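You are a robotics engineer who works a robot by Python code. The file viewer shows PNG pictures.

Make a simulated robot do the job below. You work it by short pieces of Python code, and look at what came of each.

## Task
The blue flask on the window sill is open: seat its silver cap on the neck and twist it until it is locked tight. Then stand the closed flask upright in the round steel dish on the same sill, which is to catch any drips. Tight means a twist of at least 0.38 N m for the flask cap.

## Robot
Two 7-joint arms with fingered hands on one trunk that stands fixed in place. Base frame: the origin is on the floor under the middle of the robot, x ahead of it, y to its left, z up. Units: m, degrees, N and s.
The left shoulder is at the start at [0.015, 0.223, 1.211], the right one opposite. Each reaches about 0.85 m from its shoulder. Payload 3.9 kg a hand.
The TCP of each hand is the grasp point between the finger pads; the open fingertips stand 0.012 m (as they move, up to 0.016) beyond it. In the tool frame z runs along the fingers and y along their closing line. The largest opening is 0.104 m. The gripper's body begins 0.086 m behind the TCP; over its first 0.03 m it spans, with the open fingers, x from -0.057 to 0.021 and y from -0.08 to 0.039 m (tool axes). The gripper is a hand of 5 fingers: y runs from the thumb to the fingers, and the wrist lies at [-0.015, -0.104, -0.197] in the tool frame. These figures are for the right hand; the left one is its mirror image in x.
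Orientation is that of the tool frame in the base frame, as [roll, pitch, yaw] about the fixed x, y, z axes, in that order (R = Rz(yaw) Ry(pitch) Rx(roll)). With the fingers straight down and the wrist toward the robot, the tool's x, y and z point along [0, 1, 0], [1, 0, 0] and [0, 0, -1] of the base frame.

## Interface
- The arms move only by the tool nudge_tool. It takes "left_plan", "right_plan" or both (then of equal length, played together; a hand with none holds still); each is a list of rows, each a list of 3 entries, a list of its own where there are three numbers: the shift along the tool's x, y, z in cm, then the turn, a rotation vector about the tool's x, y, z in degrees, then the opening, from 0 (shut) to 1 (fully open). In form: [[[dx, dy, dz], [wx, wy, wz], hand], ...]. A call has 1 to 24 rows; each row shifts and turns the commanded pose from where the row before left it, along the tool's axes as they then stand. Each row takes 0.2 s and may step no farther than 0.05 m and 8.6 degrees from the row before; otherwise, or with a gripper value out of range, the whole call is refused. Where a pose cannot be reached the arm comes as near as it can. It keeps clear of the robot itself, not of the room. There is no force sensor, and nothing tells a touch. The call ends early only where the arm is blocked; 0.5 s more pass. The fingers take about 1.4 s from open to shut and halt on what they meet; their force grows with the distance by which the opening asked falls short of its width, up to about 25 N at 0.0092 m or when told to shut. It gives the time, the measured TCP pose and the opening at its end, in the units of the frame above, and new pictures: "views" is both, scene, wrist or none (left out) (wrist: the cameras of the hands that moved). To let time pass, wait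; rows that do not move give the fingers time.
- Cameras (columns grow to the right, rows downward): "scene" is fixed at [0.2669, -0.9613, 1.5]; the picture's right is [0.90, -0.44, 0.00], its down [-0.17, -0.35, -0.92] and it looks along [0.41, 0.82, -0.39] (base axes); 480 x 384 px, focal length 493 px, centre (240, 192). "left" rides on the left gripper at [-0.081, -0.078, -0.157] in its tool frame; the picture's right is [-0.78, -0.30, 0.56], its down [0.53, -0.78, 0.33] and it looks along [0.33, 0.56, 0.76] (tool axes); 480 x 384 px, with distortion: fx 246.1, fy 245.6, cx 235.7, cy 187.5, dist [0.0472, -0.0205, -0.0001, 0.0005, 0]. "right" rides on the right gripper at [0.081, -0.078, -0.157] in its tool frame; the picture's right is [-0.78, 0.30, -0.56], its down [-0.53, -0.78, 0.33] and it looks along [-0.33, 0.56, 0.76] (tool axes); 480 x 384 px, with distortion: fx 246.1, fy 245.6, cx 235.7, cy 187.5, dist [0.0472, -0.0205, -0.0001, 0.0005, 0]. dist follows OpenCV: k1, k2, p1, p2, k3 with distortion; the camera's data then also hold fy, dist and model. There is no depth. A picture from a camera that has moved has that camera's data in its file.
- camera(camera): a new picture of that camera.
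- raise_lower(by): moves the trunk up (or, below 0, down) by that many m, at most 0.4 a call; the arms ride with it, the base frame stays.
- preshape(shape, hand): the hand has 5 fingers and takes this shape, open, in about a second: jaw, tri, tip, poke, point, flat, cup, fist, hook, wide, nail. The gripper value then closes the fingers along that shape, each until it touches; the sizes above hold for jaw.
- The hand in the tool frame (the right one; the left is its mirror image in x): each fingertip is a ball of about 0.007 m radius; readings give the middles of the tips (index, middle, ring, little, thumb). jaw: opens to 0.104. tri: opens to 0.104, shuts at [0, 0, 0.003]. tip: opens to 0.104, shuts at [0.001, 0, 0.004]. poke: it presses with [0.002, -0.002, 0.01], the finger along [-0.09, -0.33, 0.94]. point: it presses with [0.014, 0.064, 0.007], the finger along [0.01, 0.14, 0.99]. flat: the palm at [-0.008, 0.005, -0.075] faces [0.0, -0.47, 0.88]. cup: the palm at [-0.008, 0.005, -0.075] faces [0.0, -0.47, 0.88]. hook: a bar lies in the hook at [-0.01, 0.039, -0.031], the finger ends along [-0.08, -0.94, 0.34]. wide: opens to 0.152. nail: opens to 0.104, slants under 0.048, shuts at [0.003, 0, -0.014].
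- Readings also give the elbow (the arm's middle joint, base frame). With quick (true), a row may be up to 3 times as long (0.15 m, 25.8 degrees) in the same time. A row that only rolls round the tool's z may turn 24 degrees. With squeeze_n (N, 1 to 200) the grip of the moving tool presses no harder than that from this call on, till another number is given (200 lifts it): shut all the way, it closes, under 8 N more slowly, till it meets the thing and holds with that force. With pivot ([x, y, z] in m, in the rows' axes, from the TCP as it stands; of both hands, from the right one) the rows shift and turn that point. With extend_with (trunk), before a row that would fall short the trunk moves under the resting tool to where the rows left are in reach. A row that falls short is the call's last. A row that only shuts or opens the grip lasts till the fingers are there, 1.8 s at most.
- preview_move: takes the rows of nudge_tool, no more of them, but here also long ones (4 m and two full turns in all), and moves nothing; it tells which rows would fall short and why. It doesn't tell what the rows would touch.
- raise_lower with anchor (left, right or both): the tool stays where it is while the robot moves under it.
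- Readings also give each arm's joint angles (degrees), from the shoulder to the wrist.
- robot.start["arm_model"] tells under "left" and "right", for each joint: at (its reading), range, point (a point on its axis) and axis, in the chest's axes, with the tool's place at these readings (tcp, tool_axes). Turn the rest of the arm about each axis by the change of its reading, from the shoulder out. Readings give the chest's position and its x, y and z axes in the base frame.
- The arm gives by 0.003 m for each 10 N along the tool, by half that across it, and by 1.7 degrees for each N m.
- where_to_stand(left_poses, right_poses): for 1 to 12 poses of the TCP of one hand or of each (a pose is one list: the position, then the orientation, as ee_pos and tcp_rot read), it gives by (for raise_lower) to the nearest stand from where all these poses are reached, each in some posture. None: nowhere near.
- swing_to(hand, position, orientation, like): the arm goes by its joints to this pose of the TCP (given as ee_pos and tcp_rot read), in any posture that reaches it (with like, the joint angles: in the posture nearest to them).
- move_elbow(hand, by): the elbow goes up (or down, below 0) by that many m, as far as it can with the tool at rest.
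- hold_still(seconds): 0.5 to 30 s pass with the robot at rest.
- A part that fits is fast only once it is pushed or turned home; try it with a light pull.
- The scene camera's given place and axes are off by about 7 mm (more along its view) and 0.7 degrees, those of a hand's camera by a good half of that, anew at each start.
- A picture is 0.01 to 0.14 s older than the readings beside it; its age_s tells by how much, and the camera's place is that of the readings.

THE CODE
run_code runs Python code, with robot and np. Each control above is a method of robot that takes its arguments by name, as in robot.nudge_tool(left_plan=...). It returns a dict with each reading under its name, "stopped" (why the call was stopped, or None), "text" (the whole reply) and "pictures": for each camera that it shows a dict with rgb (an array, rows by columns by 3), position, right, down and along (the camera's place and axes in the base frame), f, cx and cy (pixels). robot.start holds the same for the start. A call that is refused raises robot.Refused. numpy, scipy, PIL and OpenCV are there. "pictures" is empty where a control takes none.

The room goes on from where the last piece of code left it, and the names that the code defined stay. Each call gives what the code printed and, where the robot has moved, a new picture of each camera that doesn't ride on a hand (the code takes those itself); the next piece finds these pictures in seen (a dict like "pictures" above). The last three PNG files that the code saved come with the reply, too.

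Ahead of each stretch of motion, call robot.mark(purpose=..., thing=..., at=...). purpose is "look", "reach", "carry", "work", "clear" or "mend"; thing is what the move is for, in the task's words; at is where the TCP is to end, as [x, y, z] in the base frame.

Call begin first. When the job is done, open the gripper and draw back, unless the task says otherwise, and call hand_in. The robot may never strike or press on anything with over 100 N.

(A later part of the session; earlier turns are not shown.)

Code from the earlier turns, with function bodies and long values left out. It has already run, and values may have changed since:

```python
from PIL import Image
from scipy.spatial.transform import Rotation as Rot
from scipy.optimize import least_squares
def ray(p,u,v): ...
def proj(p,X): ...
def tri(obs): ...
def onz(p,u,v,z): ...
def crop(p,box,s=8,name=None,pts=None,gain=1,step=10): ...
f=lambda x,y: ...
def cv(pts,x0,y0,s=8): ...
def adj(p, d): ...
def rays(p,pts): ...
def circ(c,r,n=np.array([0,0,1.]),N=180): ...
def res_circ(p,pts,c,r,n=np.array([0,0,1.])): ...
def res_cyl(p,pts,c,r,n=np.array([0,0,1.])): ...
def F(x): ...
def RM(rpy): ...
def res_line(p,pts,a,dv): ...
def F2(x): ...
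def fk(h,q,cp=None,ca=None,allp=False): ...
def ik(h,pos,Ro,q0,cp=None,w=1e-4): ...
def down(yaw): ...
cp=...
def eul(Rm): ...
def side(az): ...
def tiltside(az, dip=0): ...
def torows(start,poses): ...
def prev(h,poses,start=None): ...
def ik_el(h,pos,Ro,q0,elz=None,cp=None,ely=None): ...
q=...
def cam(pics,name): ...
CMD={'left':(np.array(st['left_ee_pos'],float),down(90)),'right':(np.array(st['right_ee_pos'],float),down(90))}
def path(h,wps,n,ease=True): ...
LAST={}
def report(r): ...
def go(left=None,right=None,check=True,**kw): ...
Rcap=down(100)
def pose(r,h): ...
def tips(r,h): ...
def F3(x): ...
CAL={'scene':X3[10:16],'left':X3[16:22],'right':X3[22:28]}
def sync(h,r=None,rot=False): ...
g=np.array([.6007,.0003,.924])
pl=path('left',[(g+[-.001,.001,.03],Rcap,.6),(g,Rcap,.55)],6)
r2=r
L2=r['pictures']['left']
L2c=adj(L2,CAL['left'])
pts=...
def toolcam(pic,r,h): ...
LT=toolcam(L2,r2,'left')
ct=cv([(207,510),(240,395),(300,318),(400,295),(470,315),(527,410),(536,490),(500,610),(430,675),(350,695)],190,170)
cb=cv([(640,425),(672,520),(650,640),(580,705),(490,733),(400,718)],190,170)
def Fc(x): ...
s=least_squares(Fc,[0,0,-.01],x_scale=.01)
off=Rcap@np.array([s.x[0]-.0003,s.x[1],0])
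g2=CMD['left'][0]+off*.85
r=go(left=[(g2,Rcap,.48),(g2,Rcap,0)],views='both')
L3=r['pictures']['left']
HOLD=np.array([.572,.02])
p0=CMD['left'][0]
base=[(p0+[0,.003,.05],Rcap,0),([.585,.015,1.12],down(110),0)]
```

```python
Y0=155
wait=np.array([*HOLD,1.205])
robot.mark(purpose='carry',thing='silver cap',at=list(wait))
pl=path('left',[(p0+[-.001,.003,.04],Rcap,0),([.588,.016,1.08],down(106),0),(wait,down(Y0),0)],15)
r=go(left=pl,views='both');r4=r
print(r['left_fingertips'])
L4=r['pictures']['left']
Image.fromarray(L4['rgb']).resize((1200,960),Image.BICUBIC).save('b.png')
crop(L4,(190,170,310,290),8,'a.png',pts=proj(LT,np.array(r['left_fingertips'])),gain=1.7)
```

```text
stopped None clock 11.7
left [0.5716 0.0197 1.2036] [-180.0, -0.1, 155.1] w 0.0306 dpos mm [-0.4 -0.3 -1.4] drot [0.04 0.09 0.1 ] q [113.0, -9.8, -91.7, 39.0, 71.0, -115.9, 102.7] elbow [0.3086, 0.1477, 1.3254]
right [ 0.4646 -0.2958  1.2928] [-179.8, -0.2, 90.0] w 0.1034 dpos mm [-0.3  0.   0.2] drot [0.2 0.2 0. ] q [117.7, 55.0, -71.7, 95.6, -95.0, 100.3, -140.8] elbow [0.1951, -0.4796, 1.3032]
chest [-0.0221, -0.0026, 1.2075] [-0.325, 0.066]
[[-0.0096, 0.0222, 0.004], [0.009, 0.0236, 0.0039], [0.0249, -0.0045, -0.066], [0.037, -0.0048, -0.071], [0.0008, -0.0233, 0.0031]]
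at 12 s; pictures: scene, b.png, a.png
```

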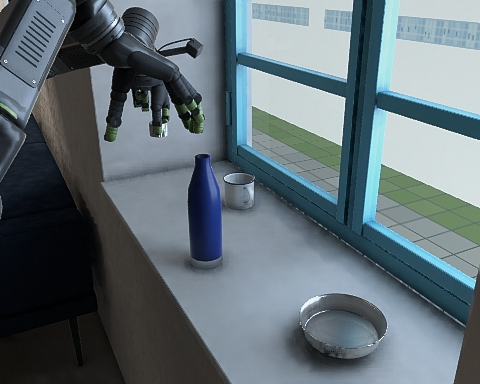

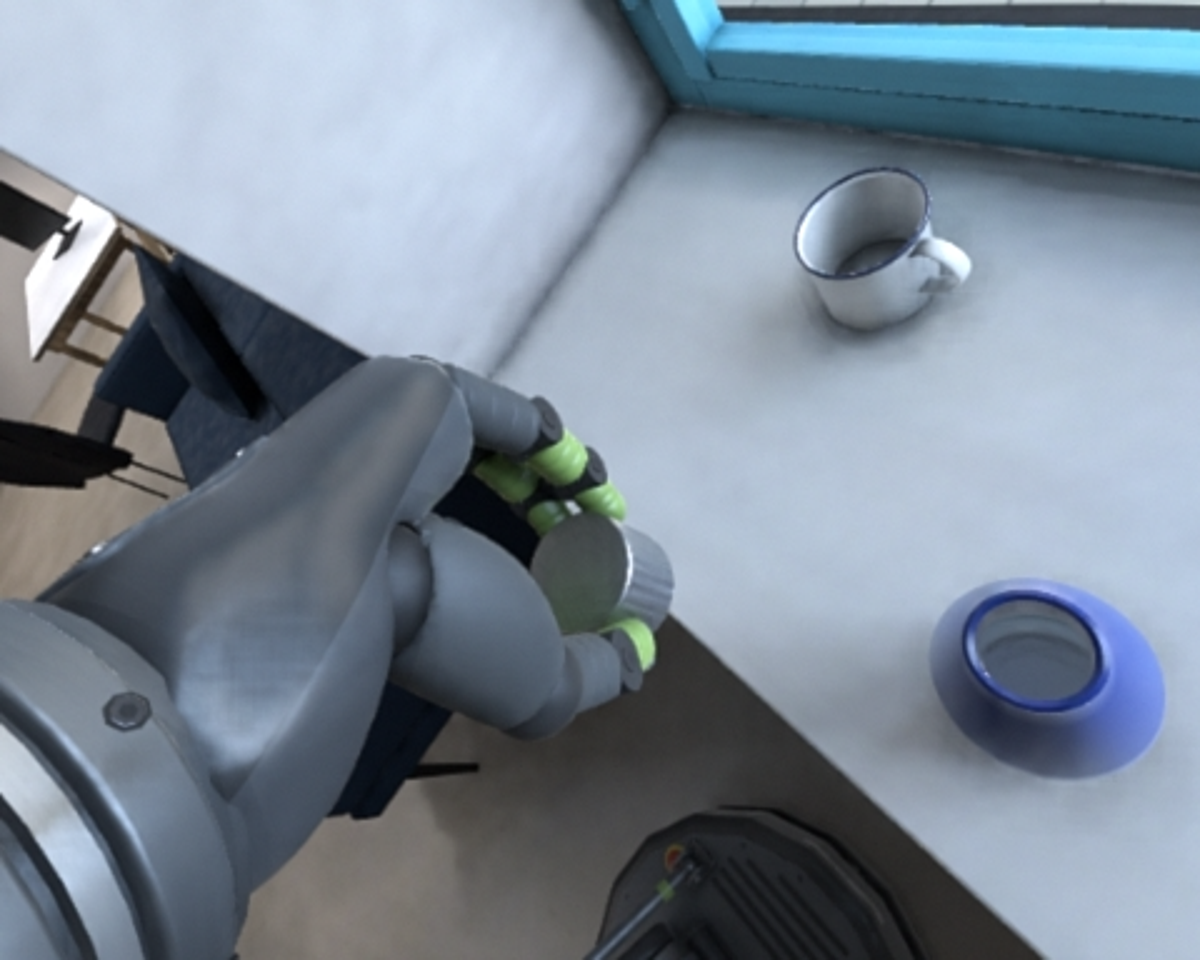

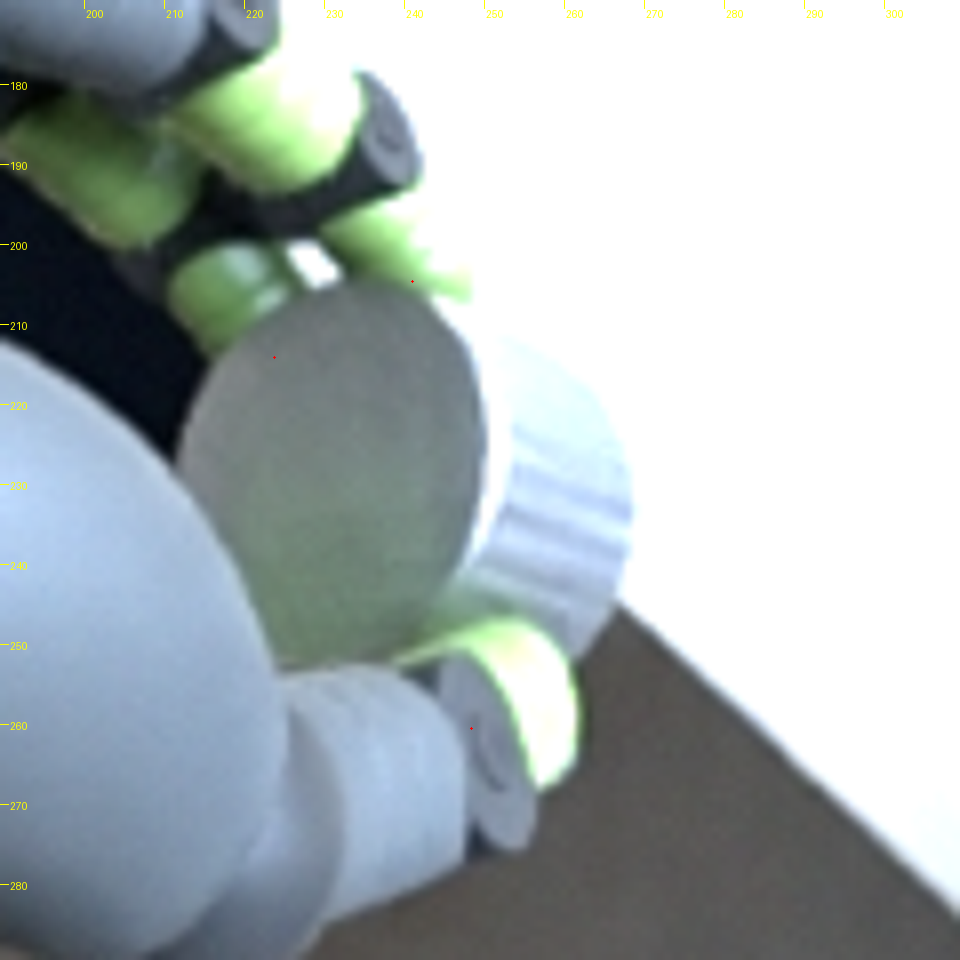

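```python
FL=np.array([.6313,-.0738]);ZG=1.04
cp=np.array(LAST['chest position']);ca=np.array(LAST['chest axes']).T;chestA=ca
sync('right')
qs=np.array(LAST['right_joint angles'])
print(fk('right',qs,cp)[0],CMD['right'][0])
AZ=45
Rg=side(AZ)
grasp=np.array([*FL,ZG])+.008*Rg[:,2]
preR=grasp-.10*Rg[:,2]
qB,e=ik_el('right',preR,Rg,np.array([60,50,-85,112,-33,-55,-165.]),1.115,cp);print(qB,e)
poses=[]
for t in np.linspace(0,1,15)[1:]:
    q=qs+(qB-qs)*t;p,Rm,pts=fk('right',q,cp,allp=True);poses.append((p,Rm,1))
    print(round(t,2),p,'z',Rm[:,2],'wrist',pts[5])
U,_,Vt=np.linalg.svd(poses[0][1])
poses=[(p,Rot.from_matrix(Rm).as_matrix(),1) for p,Rm,_ in poses]
Rh=side(55)
rest=[(grasp,Rg,1),(np.array([*HOLD,ZG])+.008*Rh[:,2],Rh,1),([.742,-.42,1.11],side(15),1),([.742,-.42,1.04],side(15),1)]
print(prev('right',poses+rest))
```

```text
[ 0.463  -0.2942  1.2944] [ 0.4646 -0.2958  1.2928]
[  67.5792   50.0725  -96.1407  112.6979  -33.3601  -60.1376 -161.7434] 3.3593214405337555e-11
0.07 [ 0.4824 -0.2493  1.2691] z [ 0.0132  0.1044 -0.9944] wrist [ 0.3786 -0.2998  1.4608]
0.14 [ 0.4941 -0.2042  1.2468] z [ 0.0105  0.2276 -0.9737] wrist [ 0.3956 -0.2906  1.4282]
0.21 [ 0.4999 -0.1611  1.2289] z [-0.006   0.3623 -0.932 ] wrist [ 0.4095 -0.2816  1.3943]
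0.29 [ 0.502  -0.1222  1.2158] z [-0.0299  0.5002 -0.8654] wrist [ 0.4202 -0.273   1.3594]
0.36 [ 0.5027 -0.0891  1.2072] z [-0.0522  0.6327 -0.7726] wrist [ 0.4276 -0.2646  1.3239]
0.43 [ 0.5043 -0.0631  1.2019] z [-0.0633  0.752  -0.656 ] wrist [ 0.4318 -0.2566  1.2879]
0.5 [ 0.5085 -0.0453  1.1982] z [-0.0538  0.8513 -0.5218] wrist [ 0.4327 -0.2488  1.252 ]
0.57 [ 0.5161 -0.0361  1.1934] z [-0.0164  0.9251 -0.3793] wrist [ 0.4303 -0.2414  1.2163]
0.64 [ 0.527  -0.0354  1.1852] z [ 0.0527  0.9692 -0.2406] wrist [ 0.4247 -0.2344  1.1813]
0.71 [ 0.5401 -0.043   1.1712] z [ 0.1531  0.981  -0.1186] wrist [ 0.416  -0.2277  1.1471]
0.79 [ 0.5533 -0.0582  1.1499] z [ 0.2797  0.9597 -0.0257] wrist [ 0.4043 -0.2213  1.1141]
0.86 [ 0.564  -0.0801  1.1204] z [0.4231 0.9056 0.0281] wrist [ 0.3898 -0.2153  1.0826]
0.93 [ 0.5692 -0.1074  1.0832] z [0.5705 0.8204 0.037 ] wrist [ 0.3726 -0.2097  1.0528]
1.0 [ 0.5662 -0.1389  1.04  ] z [0.7071 0.7071 0.    ] wrist [ 0.3529 -0.2045  1.025 ]
every row is in reach
right fingertips at the last pose, as now bent (base frame): [[0.758, -0.474, 1.048], [0.759, -0.474, 1.031], [0.755, -0.475, 1.014], [0.736, -0.478, 0.999], [0.727, -0.361, 1.042]]
at 12 s; pictures: scene
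```

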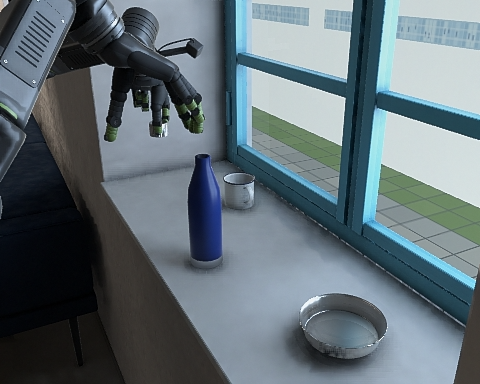

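```python
def handpts(p,Rm,h='right'):
    T=np.array([[.006,.066,.01],[-.03,.067,.007],[-.045,.064,-.015],[0,-.067,.009],[.02,.07,-.04],[-.055,.07,-.05],[0,-.06,-.05],[.02,.03,-.09],[-.055,.03,-.09],[.081,-.078,-.157],[.1,-.078,-.15],[-.015,-.104,-.197]])
    if h=='left': T=T*[-1,1,1]
    return p+T@Rm.T
preR=grasp-.095*Rg[:,2]
qB,e=ik_el('right',preR,Rg,np.array([60,50,-85,112,-33,-55,-165.]),1.115,cp)
ps=CMD['right'][0];pf,Rf,ptsS=fk('right',qs,cp,allp=True);dp=ps-pf
ctrl=np.array([ps,[.48,-.26,1.17],preR-.075*Rg[:,2]+[0.02,0,.005],preR])
N=22;q=qs.copy();poses=[];prevR=CMD['right'][1];prevp=ps
Lp=handpts(*CMD['left'],'left')
for i in range(1,N+1):
    t=i/N;t=.6*t+.4*t*t*(3-2*t)
    B=np.array([(1-t)**3,3*t*(1-t)**2,3*t*t*(1-t),t**3])@ctrl
    qw=qs[4:]+(qB[4:]-qs[4:])*t;ez=ptsS[3][2]+(1.115-ptsS[3][2])*t
    def rr(a):
        p,Rm,pts=fk('right',np.r_[a,qw],cp,allp=True);return np.r_[p+dp*(1-t)-B,.3*(pts[3][2]-ez)]
    a=least_squares(rr,q[:4]).x;q=np.r_[a,qw]
    p,Rm,pts=fk('right',q,cp,allp=True);Rm=Rot.from_matrix(Rm).as_matrix()
    if i==N: Rm=Rg
    H=handpts(B,Rm)
    print(i,B,'z',np.round(Rm[:,2],2),np.round(q),'step',round(np.degrees(Rot.from_matrix(prevR.T@Rm).magnitude()),1),'flask',round(np.linalg.norm(H[:,:2]-FL,axis=1).min()-.036,3),'left',round(min(np.linalg.norm(Lp-x,axis=1).min() for x in H),3),'zmin',round(H[:,2].min(),3))
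    poses.append((B,Rm,1));prevR=Rm
print(prev('right',poses+rest[:2]))
```

```text
1 [ 0.4661 -0.2925  1.2819] z [ 0.02  0.03 -1.  ] [ 118.   57.  -74.   98.  -93.   96. -141.] step 3.1 flask 0.184 left 0.19 zmin 1.272
2 [ 0.468  -0.2885  1.2693] z [ 0.03  0.07 -1.  ] [ 117.   60.  -76.  100.  -91.   90. -142.] step 3.5 flask 0.179 left 0.196 zmin 1.258
3 [ 0.4705 -0.2838  1.2552] z [ 0.05  0.13 -0.99] [ 117.   63.  -79.  102.  -89.   84. -143.] step 4.0 flask 0.174 left 0.2 zmin 1.242
4 [ 0.4736 -0.2783  1.24  ] z [ 0.05  0.2  -0.98] [ 117.   65.  -82.  103.  -86.   77. -144.] step 4.5 flask 0.17 left 0.199 zmin 1.226
5 [ 0.4773 -0.272   1.2238] z [ 0.06  0.28 -0.96] [ 116.   68.  -85.  104.  -83.   70. -145.] step 5.1 flask 0.164 left 0.2 zmin 1.208
6 [ 0.4816 -0.2651  1.2069] z [ 0.06  0.37 -0.93] [ 114.   70.  -88.  105.  -80.   62. -146.] step 5.6 flask 0.155 left 0.203 zmin 1.19
7 [ 0.4865 -0.2575  1.1895] z [ 0.07  0.47 -0.88] [ 112.   72.  -91.  106.  -77.   54. -147.] step 6.1 flask 0.146 left 0.196 zmin 1.171
8 [ 0.4919 -0.2493  1.1721] z [ 0.07  0.57 -0.82] [ 109.   74.  -93.  107.  -74.   46. -148.] step 6.5 flask 0.137 left 0.19 zmin 1.153
9 [ 0.4978 -0.2405  1.1549] z [ 0.09  0.66 -0.75] [ 104.   75.  -94.  107.  -71.   37. -149.] step 6.8 flask 0.128 left 0.186 zmin 1.135
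10 [ 0.5041 -0.2314  1.1382] z [ 0.11  0.74 -0.67] [  99.   75.  -94.  108.  -67.   29. -150.] step 6.9 flask 0.12 left 0.184 zmin 1.118
11 [ 0.5106 -0.222   1.1222] z [ 0.14  0.8  -0.58] [  93.   75.  -93.  108.  -64.   20. -151.] step 6.9 flask 0.112 left 0.184 zmin 1.102
12 [ 0.5173 -0.2125  1.1073] z [ 0.18  0.85 -0.49] [  87.   74.  -93.  109.  -61.   11. -152.] step 6.8 flask 0.105 left 0.185 zmin 1.088
13 [ 0.524  -0.2029  1.0937] z [ 0.23  0.89 -0.4 ] [  82.   73.  -92.  110.  -57.    3. -154.] step 6.5 flask 0.099 left 0.189 zmin 1.073
14 [ 0.5306 -0.1934  1.0816] z [ 0.28  0.9  -0.32] [  79.   71.  -93.  110.  -54.   -6. -155.] step 6.2 flask 0.093 left 0.193 zmin 1.057
15 [ 0.5371 -0.1842  1.071 ] z [ 0.34  0.91 -0.25] [  76.   69.  -94.  111.  -51.  -14. -156.] step 5.9 flask 0.088 left 0.192 zmin 1.042
16 [ 0.5432 -0.1754  1.0621] z [ 0.4   0.9  -0.19] [  73.   66.  -94.  111.  -48.  -22. -157.] step 5.5 flask 0.083 left 0.186 zmin 1.028
17 [ 0.549  -0.167   1.0549] z [ 0.46  0.88 -0.13] [  72.   63.  -95.  112.  -45.  -30. -158.] step 5.2 flask 0.079 left 0.181 zmin 1.016
18 [ 0.5542 -0.1592  1.0493] z [ 0.52  0.85 -0.09] [  71.   60.  -96.  112.  -42.  -37. -159.] step 4.8 flask 0.075 left 0.177 zmin 1.006
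19 [ 0.559  -0.1521  1.0452] z [ 0.58  0.82 -0.06] [  70.   57.  -96.  112.  -39.  -44. -160.] step 4.5 flask 0.072 left 0.172 zmin 0.998
20 [ 0.5632 -0.1457  1.0424] z [ 0.63  0.78 -0.03] [  69.   54.  -97.  112.  -37.  -50. -160.] step 4.1 flask 0.07 left 0.169 zmin 0.992
21 [ 0.5668 -0.1401  1.0408] z [ 0.67  0.74 -0.01] [  68.   52.  -97.  112.  -35.  -55. -161.] step 3.7 flask 0.067 left 0.165 zmin 0.988
22 [ 0.5698 -0.1353  1.04  ] z [0.71 0.71 0.  ] [  68.   49.  -96.  112.  -33.  -60. -162.] step 3.3 flask 0.065 left 0.162 zmin 0.985
every row is in reach
right fingertips at the last pose, as now bent (base frame): [[0.624, -0.002, 1.048], [0.625, -0.002, 1.031], [0.623, -0.005, 1.014], [0.61, -0.02, 0.999], [0.527, 0.064, 1.042]]
at 12 s; pictures: scene
```

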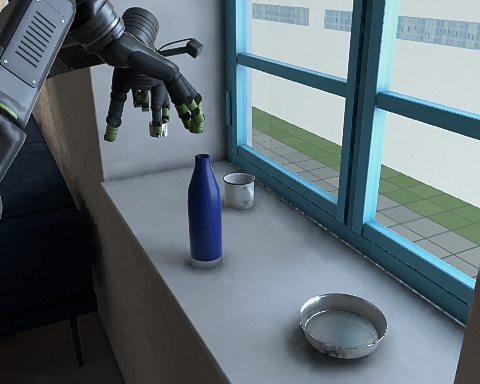

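```python
robot.mark(purpose='reach',thing='blue flask',at=list(grasp))
r=go(right=poses,views='both');r5=r
R5=r['pictures']['right']
Image.fromarray(R5['rgb']).resize((1200,960),Image.BICUBIC).save('b.png')
R5c=adj(R5,CAL['right'])
pts=np.vstack([proj(R5c,circ([*FL,z],rad,N=36)) for z,rad in [(1.1563,.0158),(1.08,.0358),(1.0,.0358),(.9071,.0355)]])
crop(R5,(0,0,480,384),3,'a.png',pts=pts,gain=1.3,step=20)
```

```text
stopped None clock 17.3
left [0.5719 0.0196 1.2039] [179.9, -0.1, 155.0] w 0.0306 dpos mm [-0.1 -0.4 -1.1] drot [ 0.13  0.05 -0.  ] q [113.5, -10.0, -93.1, 38.8, 72.5, -115.3, 102.8] elbow [0.3104, 0.1484, 1.3285]
right [ 0.568  -0.1325  1.0412] [-157.6, -89.8, 22.5] w 0.1035 dpos mm [-1.8  2.8  1.2] drot [-0.08  0.18 -0.1 ] q [80.0, 47.1, -111.4, 112.7, -31.0, -65.7, -154.1] elbow [0.2454, -0.4519, 1.1544]
chest [-0.022, -0.0017, 1.2083] [-0.325, 0.066]
at 17 s; pictures: scene, b.png, a.png
```

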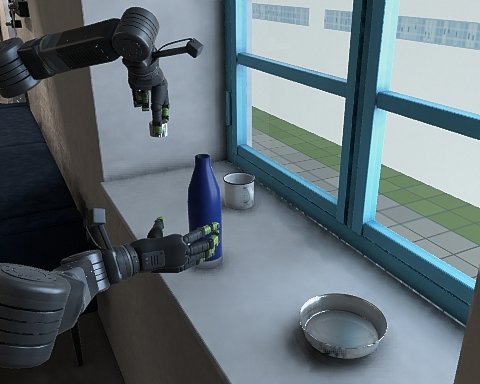

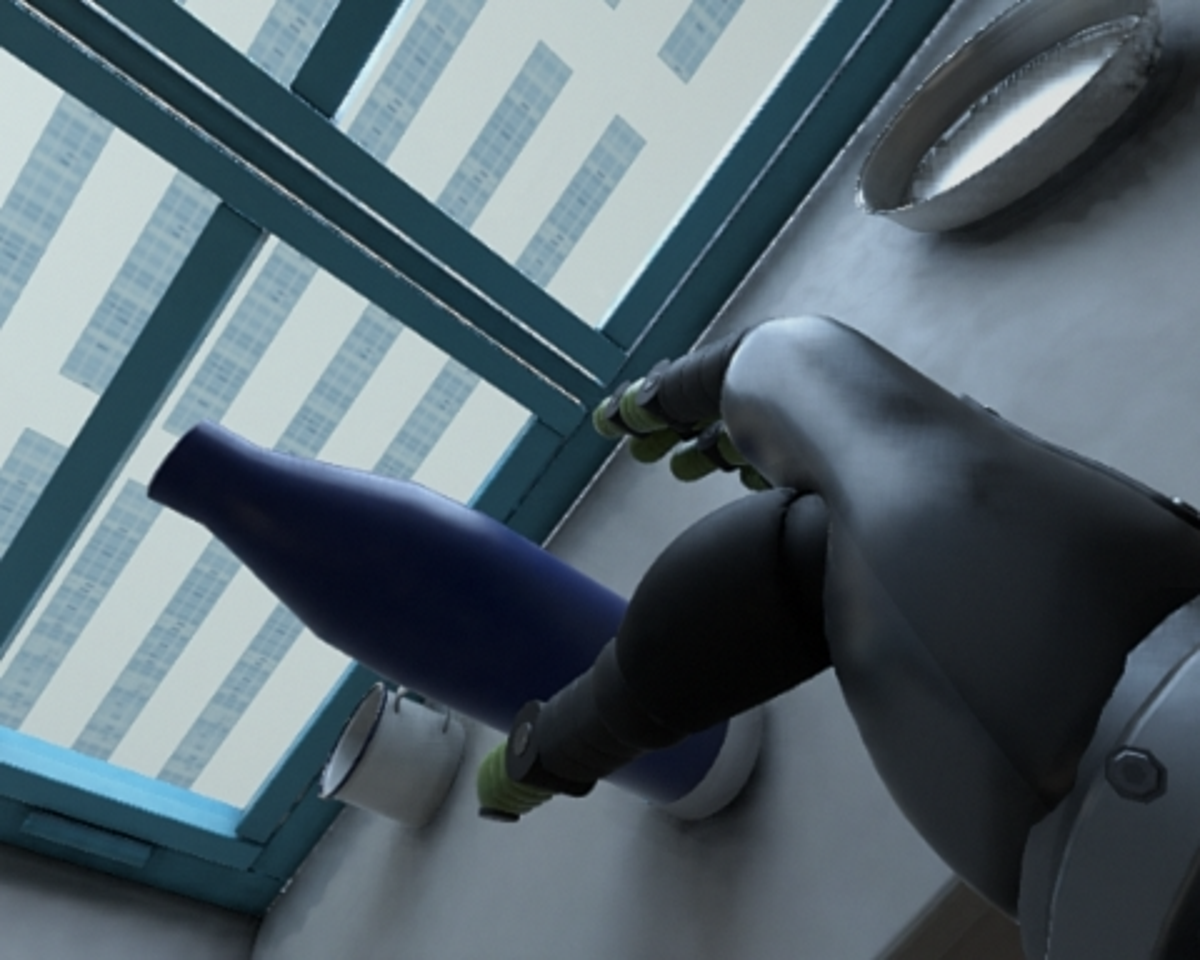

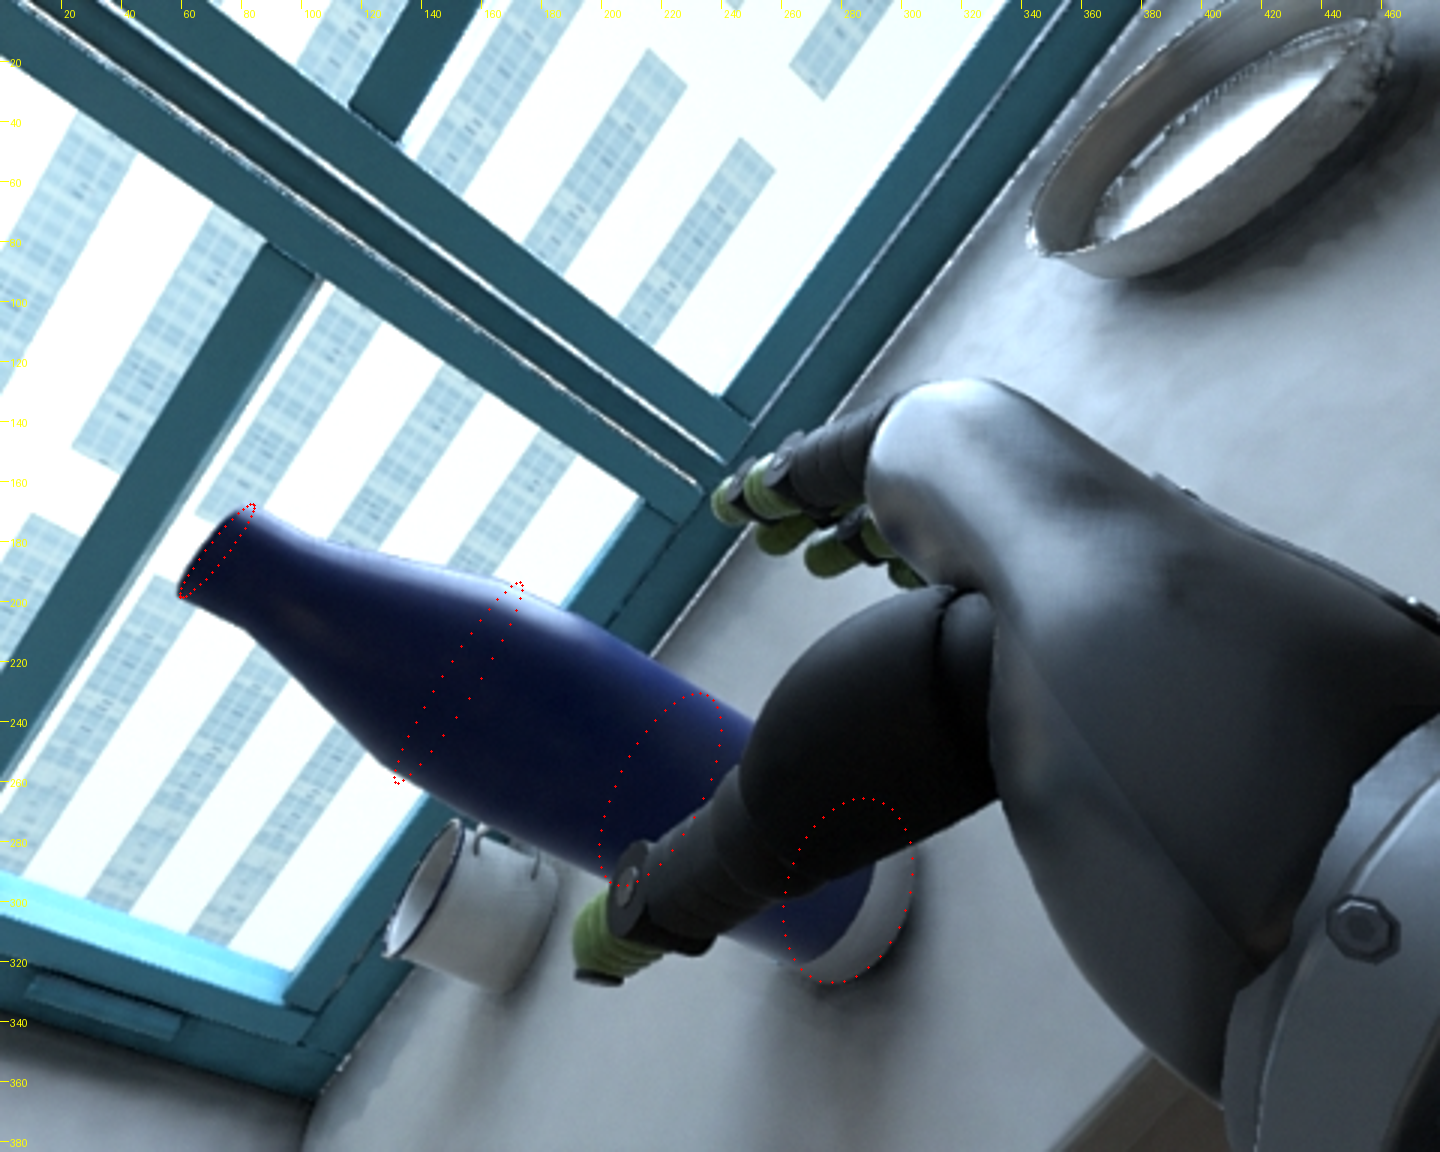

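```python
sync('right')
grasp=np.array([*FL,ZG])+.007*Rg[:,2]
robot.mark(purpose='reach',thing='blue flask',at=list(grasp))
pl=path('right',[(grasp-.02*Rg[:,2],Rg,1),(grasp,Rg,.88)],7)
r=go(right=pl)
e=np.array(r['right_ee_pos'])-grasp;print('err tool',Rg.T@e)
sync('right')
ey=Rg[:,1]*(Rg[:,1]@e)
g2=CMD['right'][0]-ey*.7
r=go(right=[(g2,Rg,.76),(g2,Rg,0)],views='both');r6=r
print(r['right_fingertips'])
R6=r['pictures']['right'];R6c=adj(R6,CAL['right'])
pts=np.vstack([proj(R6c,circ([*FL,z],rad,N=36)) for z,rad in [(1.1563,.0158),(1.08,.0358),(1.0,.0358),(.9071,.0355)]])
crop(R6,(0,0,480,384),3,'a.png',pts=pts,gain=1.3,step=20)
S6=r['pictures']['scene'];Sc=adj(S6,CAL['scene'])
pts=np.vstack([proj(Sc,circ([*FL,z],rad,N=24)) for z,rad in [(1.1563,.0158),(1.08,.0358),(.9071,.0355)]])
crop(S6,(130,100,270,280),6,'b.png',pts=pts,gain=1.5)
```

```text
stopped None clock 19.2
left [0.5717 0.0195 1.2041] [179.9, -0.1, 155.0] w 0.0306 dpos mm [-0.3 -0.5 -0.9] drot [ 0.13  0.05 -0.  ] q [113.6, -10.0, -93.1, 38.8, 72.5, -115.4, 102.9] elbow [0.3105, 0.1439, 1.3285]
right [ 0.6347 -0.0706  1.0399] [-141.4, -89.9, 6.2] w 0.0946 dpos mm [-1.5 -1.7 -0.1] drot [-0.01  0.1  -0.2 ] q [79.8, 32.5, -107.8, 96.0, -25.3, -62.1, -154.7] elbow [0.294, -0.3829, 1.1492]
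chest [-0.0218, -0.0012, 1.2083] [-0.325, 0.066]
err tool [-0.0001  0.0001 -0.0023]
stopped None clock 20.9
left [0.5719 0.0194 1.2038] [179.9, -0.1, 155.0] w 0.0307 dpos mm [-0.1 -0.6 -1.2] drot [ 0.13  0.05 -0.  ] q [113.5, -10.1, -93.1, 38.8, 72.5, -115.4, 102.9] elbow [0.3105, 0.1439, 1.3285]
right [ 0.6362 -0.0695  1.04  ] [-143.2, -89.7, 7.9] w 0.0685 dpos mm [1.6 1.  0.1] drot [-0.04  0.3  -0.3 ] q [79.9, 32.5, -107.8, 96.0, -25.3, -62.1, -154.7] elbow [0.294, -0.3829, 1.1492]
chest [-0.0209, -0.0024, 1.2091] [-0.325, 0.066]
[[0.0062, 0.0397, 0.0049], [-0.0105, 0.0406, 0.0044], [-0.0267, 0.0417, 0.0005], [-0.0431, 0.0442, -0.0124], [0.0017, -0.036, 0.004]]
at 21 s; pictures: scene, a.png, b.png
```

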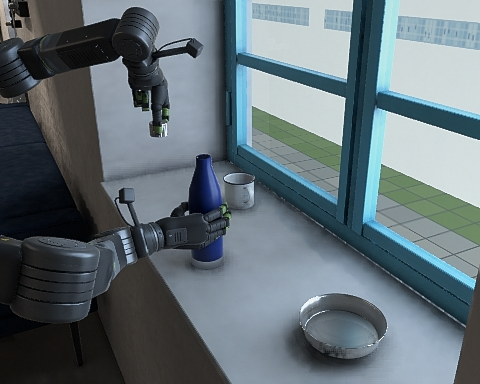

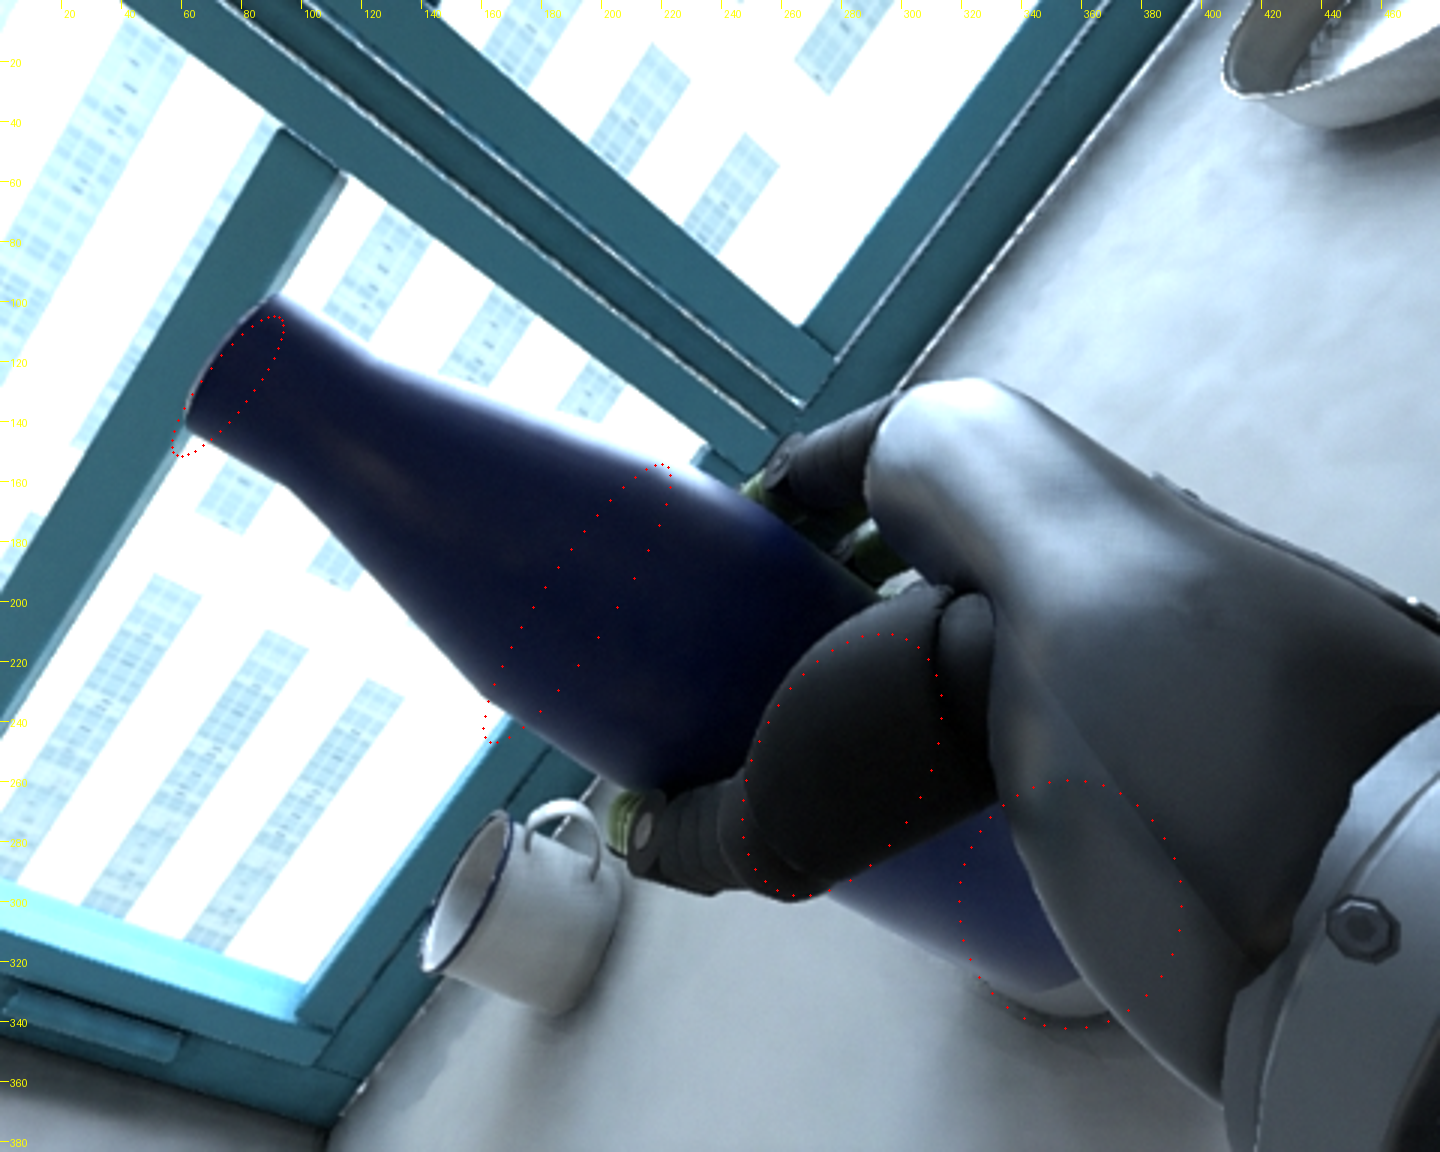

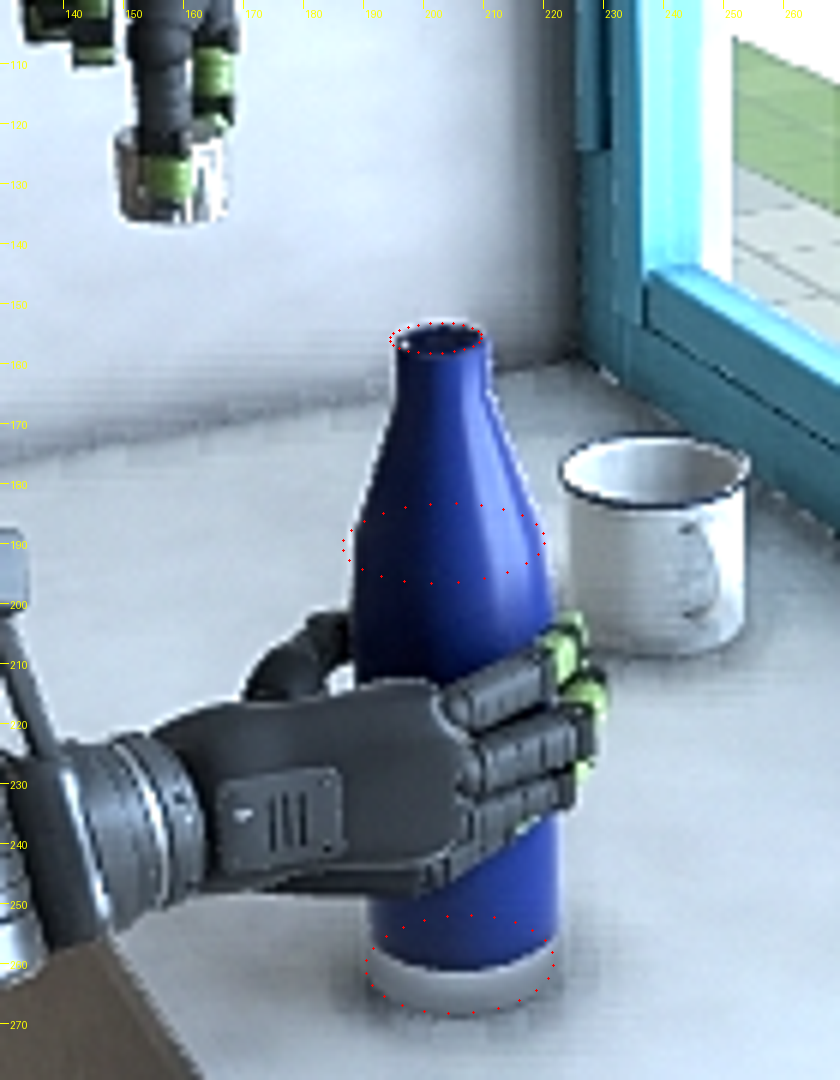

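```python
L6=robot.camera(camera='left')['pictures']['left'];L6c=adj(L6,CAL['left'])
pts=np.vstack([proj(L6c,circ([*FL,z],rad,N=36)) for z,rad in [(1.1563,.0158),(1.07,.0358)]])
crop(L6,(360,215,480,325),8,'a.png',pts=pts,gain=1.2)
L4c=adj(L4,CAL['left'])
pts=np.vstack([proj(L4c,circ([*FL,z],rad,N=36)) for z,rad in [(1.1563,.0158),(1.07,.0358)]])
crop(L4,(360,215,480,325),8,'b.png',pts=pts,gain=1.2)
```

```text
at 21 s; pictures: a.png, b.png
```

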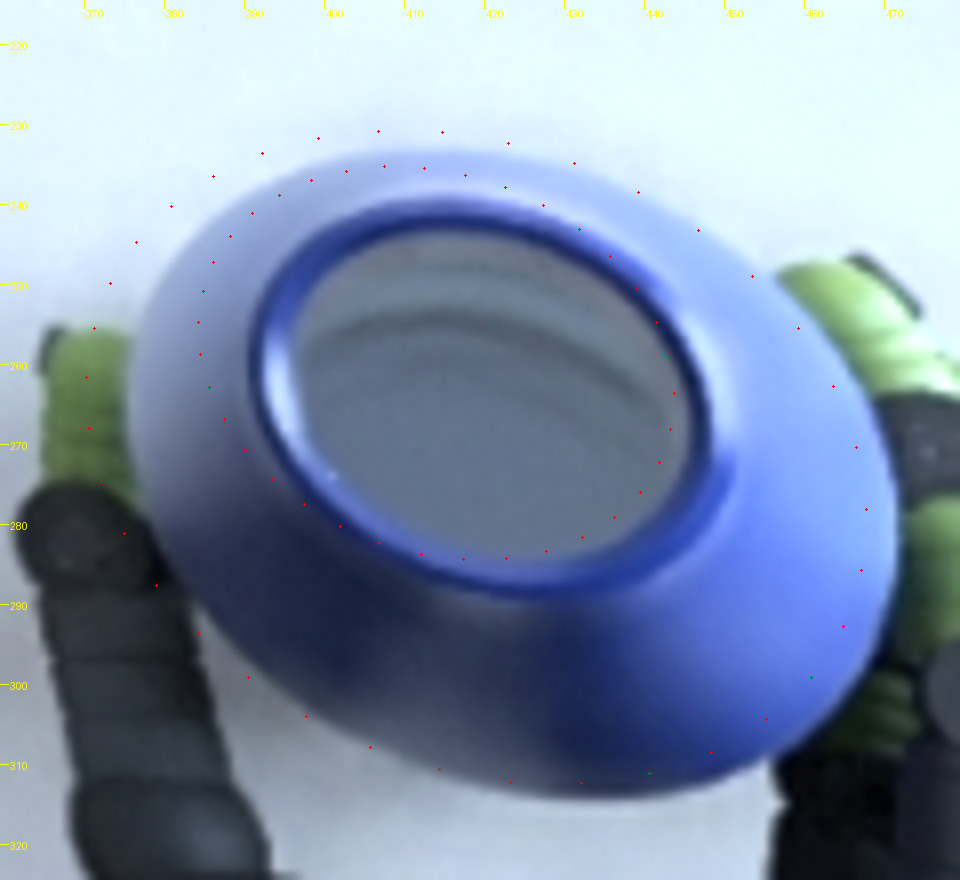

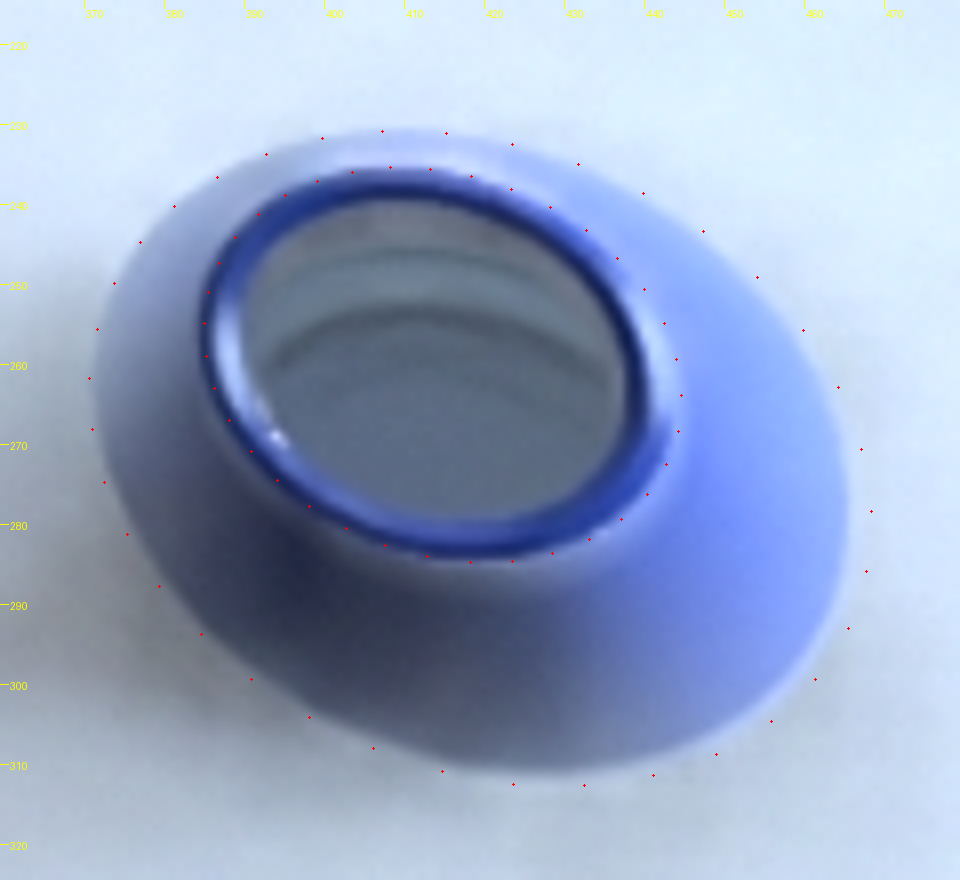

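```python
m4=cv([(199,340),(225,245),(300,185),(400,166),(520,192),(620,258),(680,390),(650,490),(560,548),(470,561),(350,535),(250,462)],360,215)
m6=cv([(248,365),(270,275),(350,213),(450,194),(570,220),(670,285),(738,430),(700,535),(610,590),(525,601),(400,570),(300,490)],360,215)
b4=cv([(93,380),(135,245),(260,155),(400,128),(560,160),(720,250),(830,400),(850,510),(800,680),(680,755),(540,776),(380,745),(200,630)],360,215)
b6=cv([(126,395),(165,265),(290,178),(435,149),(600,178),(760,262),(875,420),(900,530),(850,700),(730,778),(585,800),(420,765),(235,650)],360,215)
def fitc(c,pts,z,x0=(.63,-.07,.016)):
    s=least_squares(lambda x:res_circ(c,pts,[x[0],x[1],z],x[2]),x0,x_scale=.01);return s.x,round(float(np.std(s.fun)),2)
print(fitc(L4c,m4,1.1563),fitc(L6c,m6,1.157))
print(fitc(L4c,b4,1.07,(.63,-.07,.035)),fitc(L6c,b6,1.0707,(.63,-.07,.035)))
print(Rg)
```

```text
(array([ 0.6312, -0.0736,  0.016 ]), 0.21) (array([ 0.6313, -0.078 ,  0.0159]), 0.15)
(array([ 0.6313, -0.0731,  0.0353]), 0.37) (array([ 0.6319, -0.0774,  0.0351]), 0.34)
[[ 0.      0.7071  0.7071]
 [ 0.     -0.7071  0.7071]
 [ 1.      0.      0.    ]]
at 21 s; pictures: none, as the robot has not moved
```

```python
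sync('right')
pr=CMD['right'][0].copy()
axR=Rg.T@(np.array([.6315,-.0779,pr[2]])-pr);print(axR)
Rh=side(55)
tgt=np.array([*HOLD,pr[2]])-Rh@axR
robot.mark(purpose='carry',thing='blue flask',at=list(tgt))
n=16;pl=[]
for i in range(1,n+1):
    t=i/n;u=np.clip((t-.1)/.78,0,1);u=u*u*(3-2*u)
    zz=.013*min(1,np.sin(np.pi*t)*1.5)-.0008*t
    pl.append((pr+(tgt-pr)*u+[0,0,zz],side(45+10*u),0))
r=go(right=pl,views='both');r7=r
print(r['right_fingertips'])
L7=robot.camera(camera='left')['pictures']['left'];R7=r['pictures']['right'];S7=r['pictures']['scene']
Image.fromarray(R7['rgb']).resize((1200,960),Image.BICUBIC).save('a.png')
Image.fromarray(L7['rgb']).resize((1200,960),Image.BICUBIC).save('b.png')
```

```text
[ 0.      0.0026 -0.0093]
stopped None clock 24.4
left [0.5719 0.0197 1.204 ] [179.9, -0.1, 155.0] w 0.0307 dpos mm [-0.1 -0.3 -1. ] drot [ 0.13  0.05 -0.  ] q [113.4, -10.0, -93.1, 39.1, 72.5, -115.4, 103.1] elbow [0.3116, 0.1491, 1.3273]
right [0.5752 0.0287 1.0414] [-17.4, -89.7, -107.6] w 0.0665 dpos mm [ 0.  -0.4  2.2] drot [ 0.29 -0.09  0.  ] q [78.7, 25.4, -108.4, 101.6, -27.0, -65.0, -157.1] elbow [0.3142, -0.3464, 1.1364]
chest [-0.0209, -0.0014, 1.2097] [-0.325, 0.066]
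[[0.0053, 0.0397, 0.0057], [-0.0113, 0.0393, 0.0042], [-0.0285, 0.0406, 0.0005], [-0.044, 0.0445, -0.0129], [0.0002, -0.0361, 0.0037]]
at 24 s; pictures: scene, a.png, b.png
```

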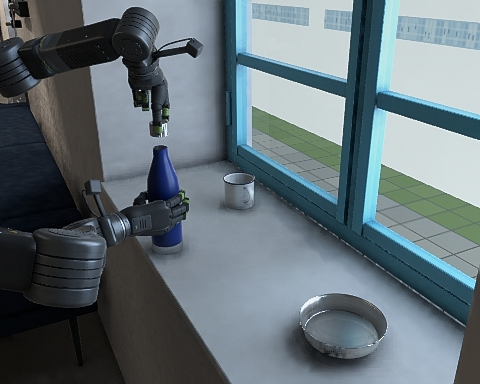

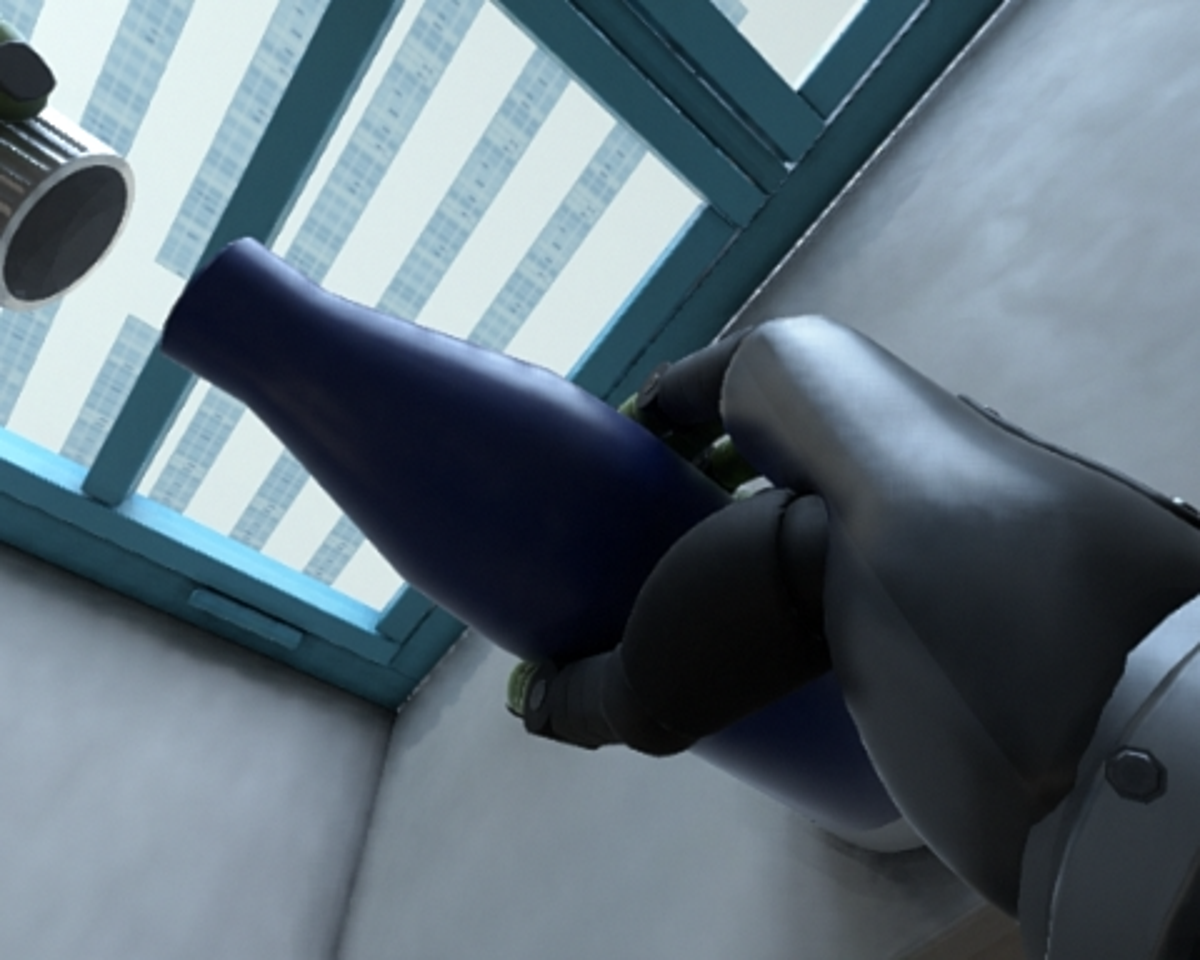

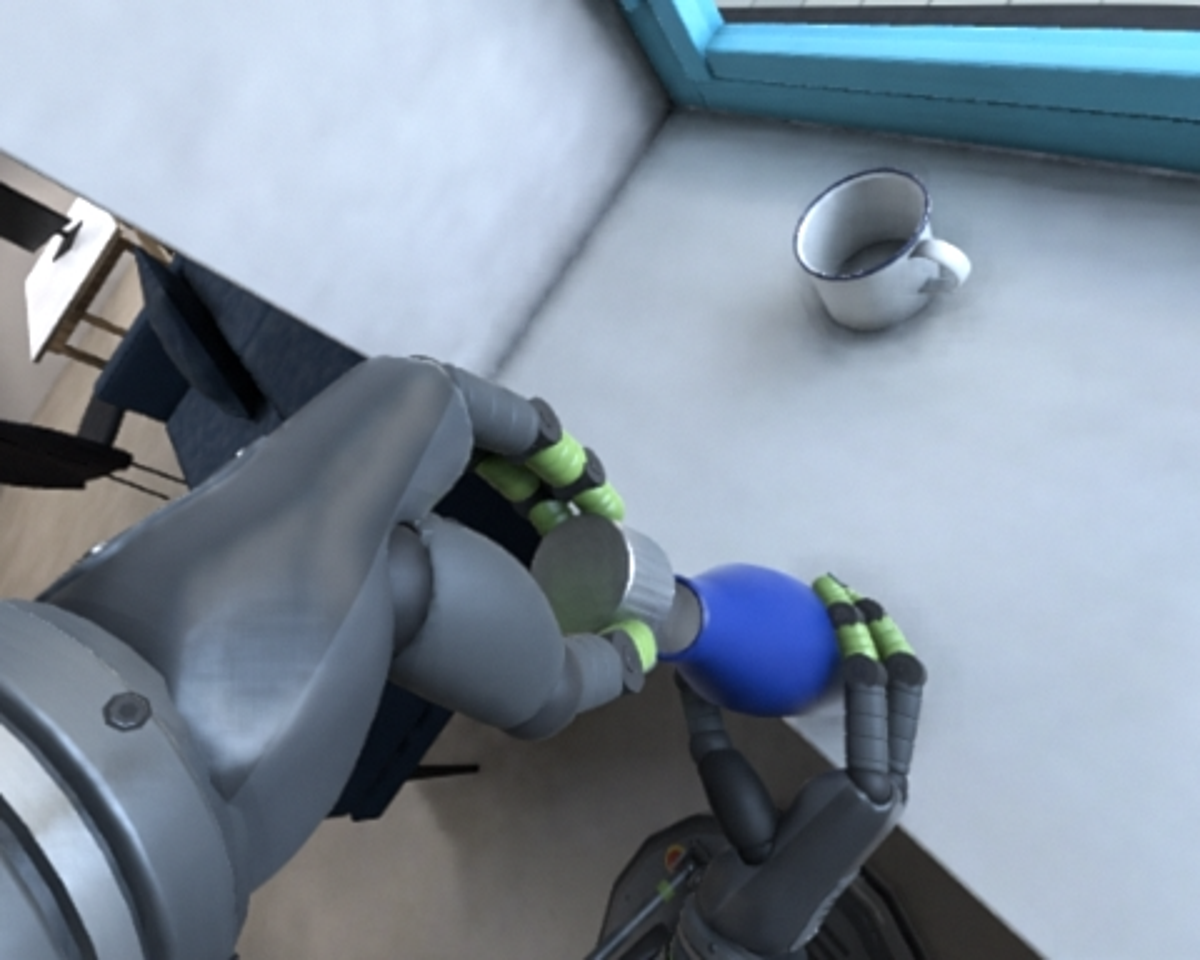

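```python
R7c=adj(R7,CAL['right']);L7c=adj(L7,CAL['left']);S7c=adj(S7,CAL['scene'])
pL,RL=pose(r7,'left')
cb_=pL+RL@[0,0,.0175]
def ov(c):
    return np.vstack([proj(c,circ(cb_,.0199,N=36)),proj(c,circ(cb_+[0,0,.0268],.019,N=36)),proj(c,circ([*HOLD,1.1563],.016,N=36))])
crop(R7,(0,30,150,180),7,'a.png',pts=ov(R7c),gain=1.2)
crop(L7,(200,195,345,295),8,'b.png',pts=ov(L7c),gain=1.2)
crop(S7,(135,110,195,180),14,'c.png',pts=ov(S7c),gain=1.2)
```

```text
at 24 s; pictures: a.png, b.png, c.png
```

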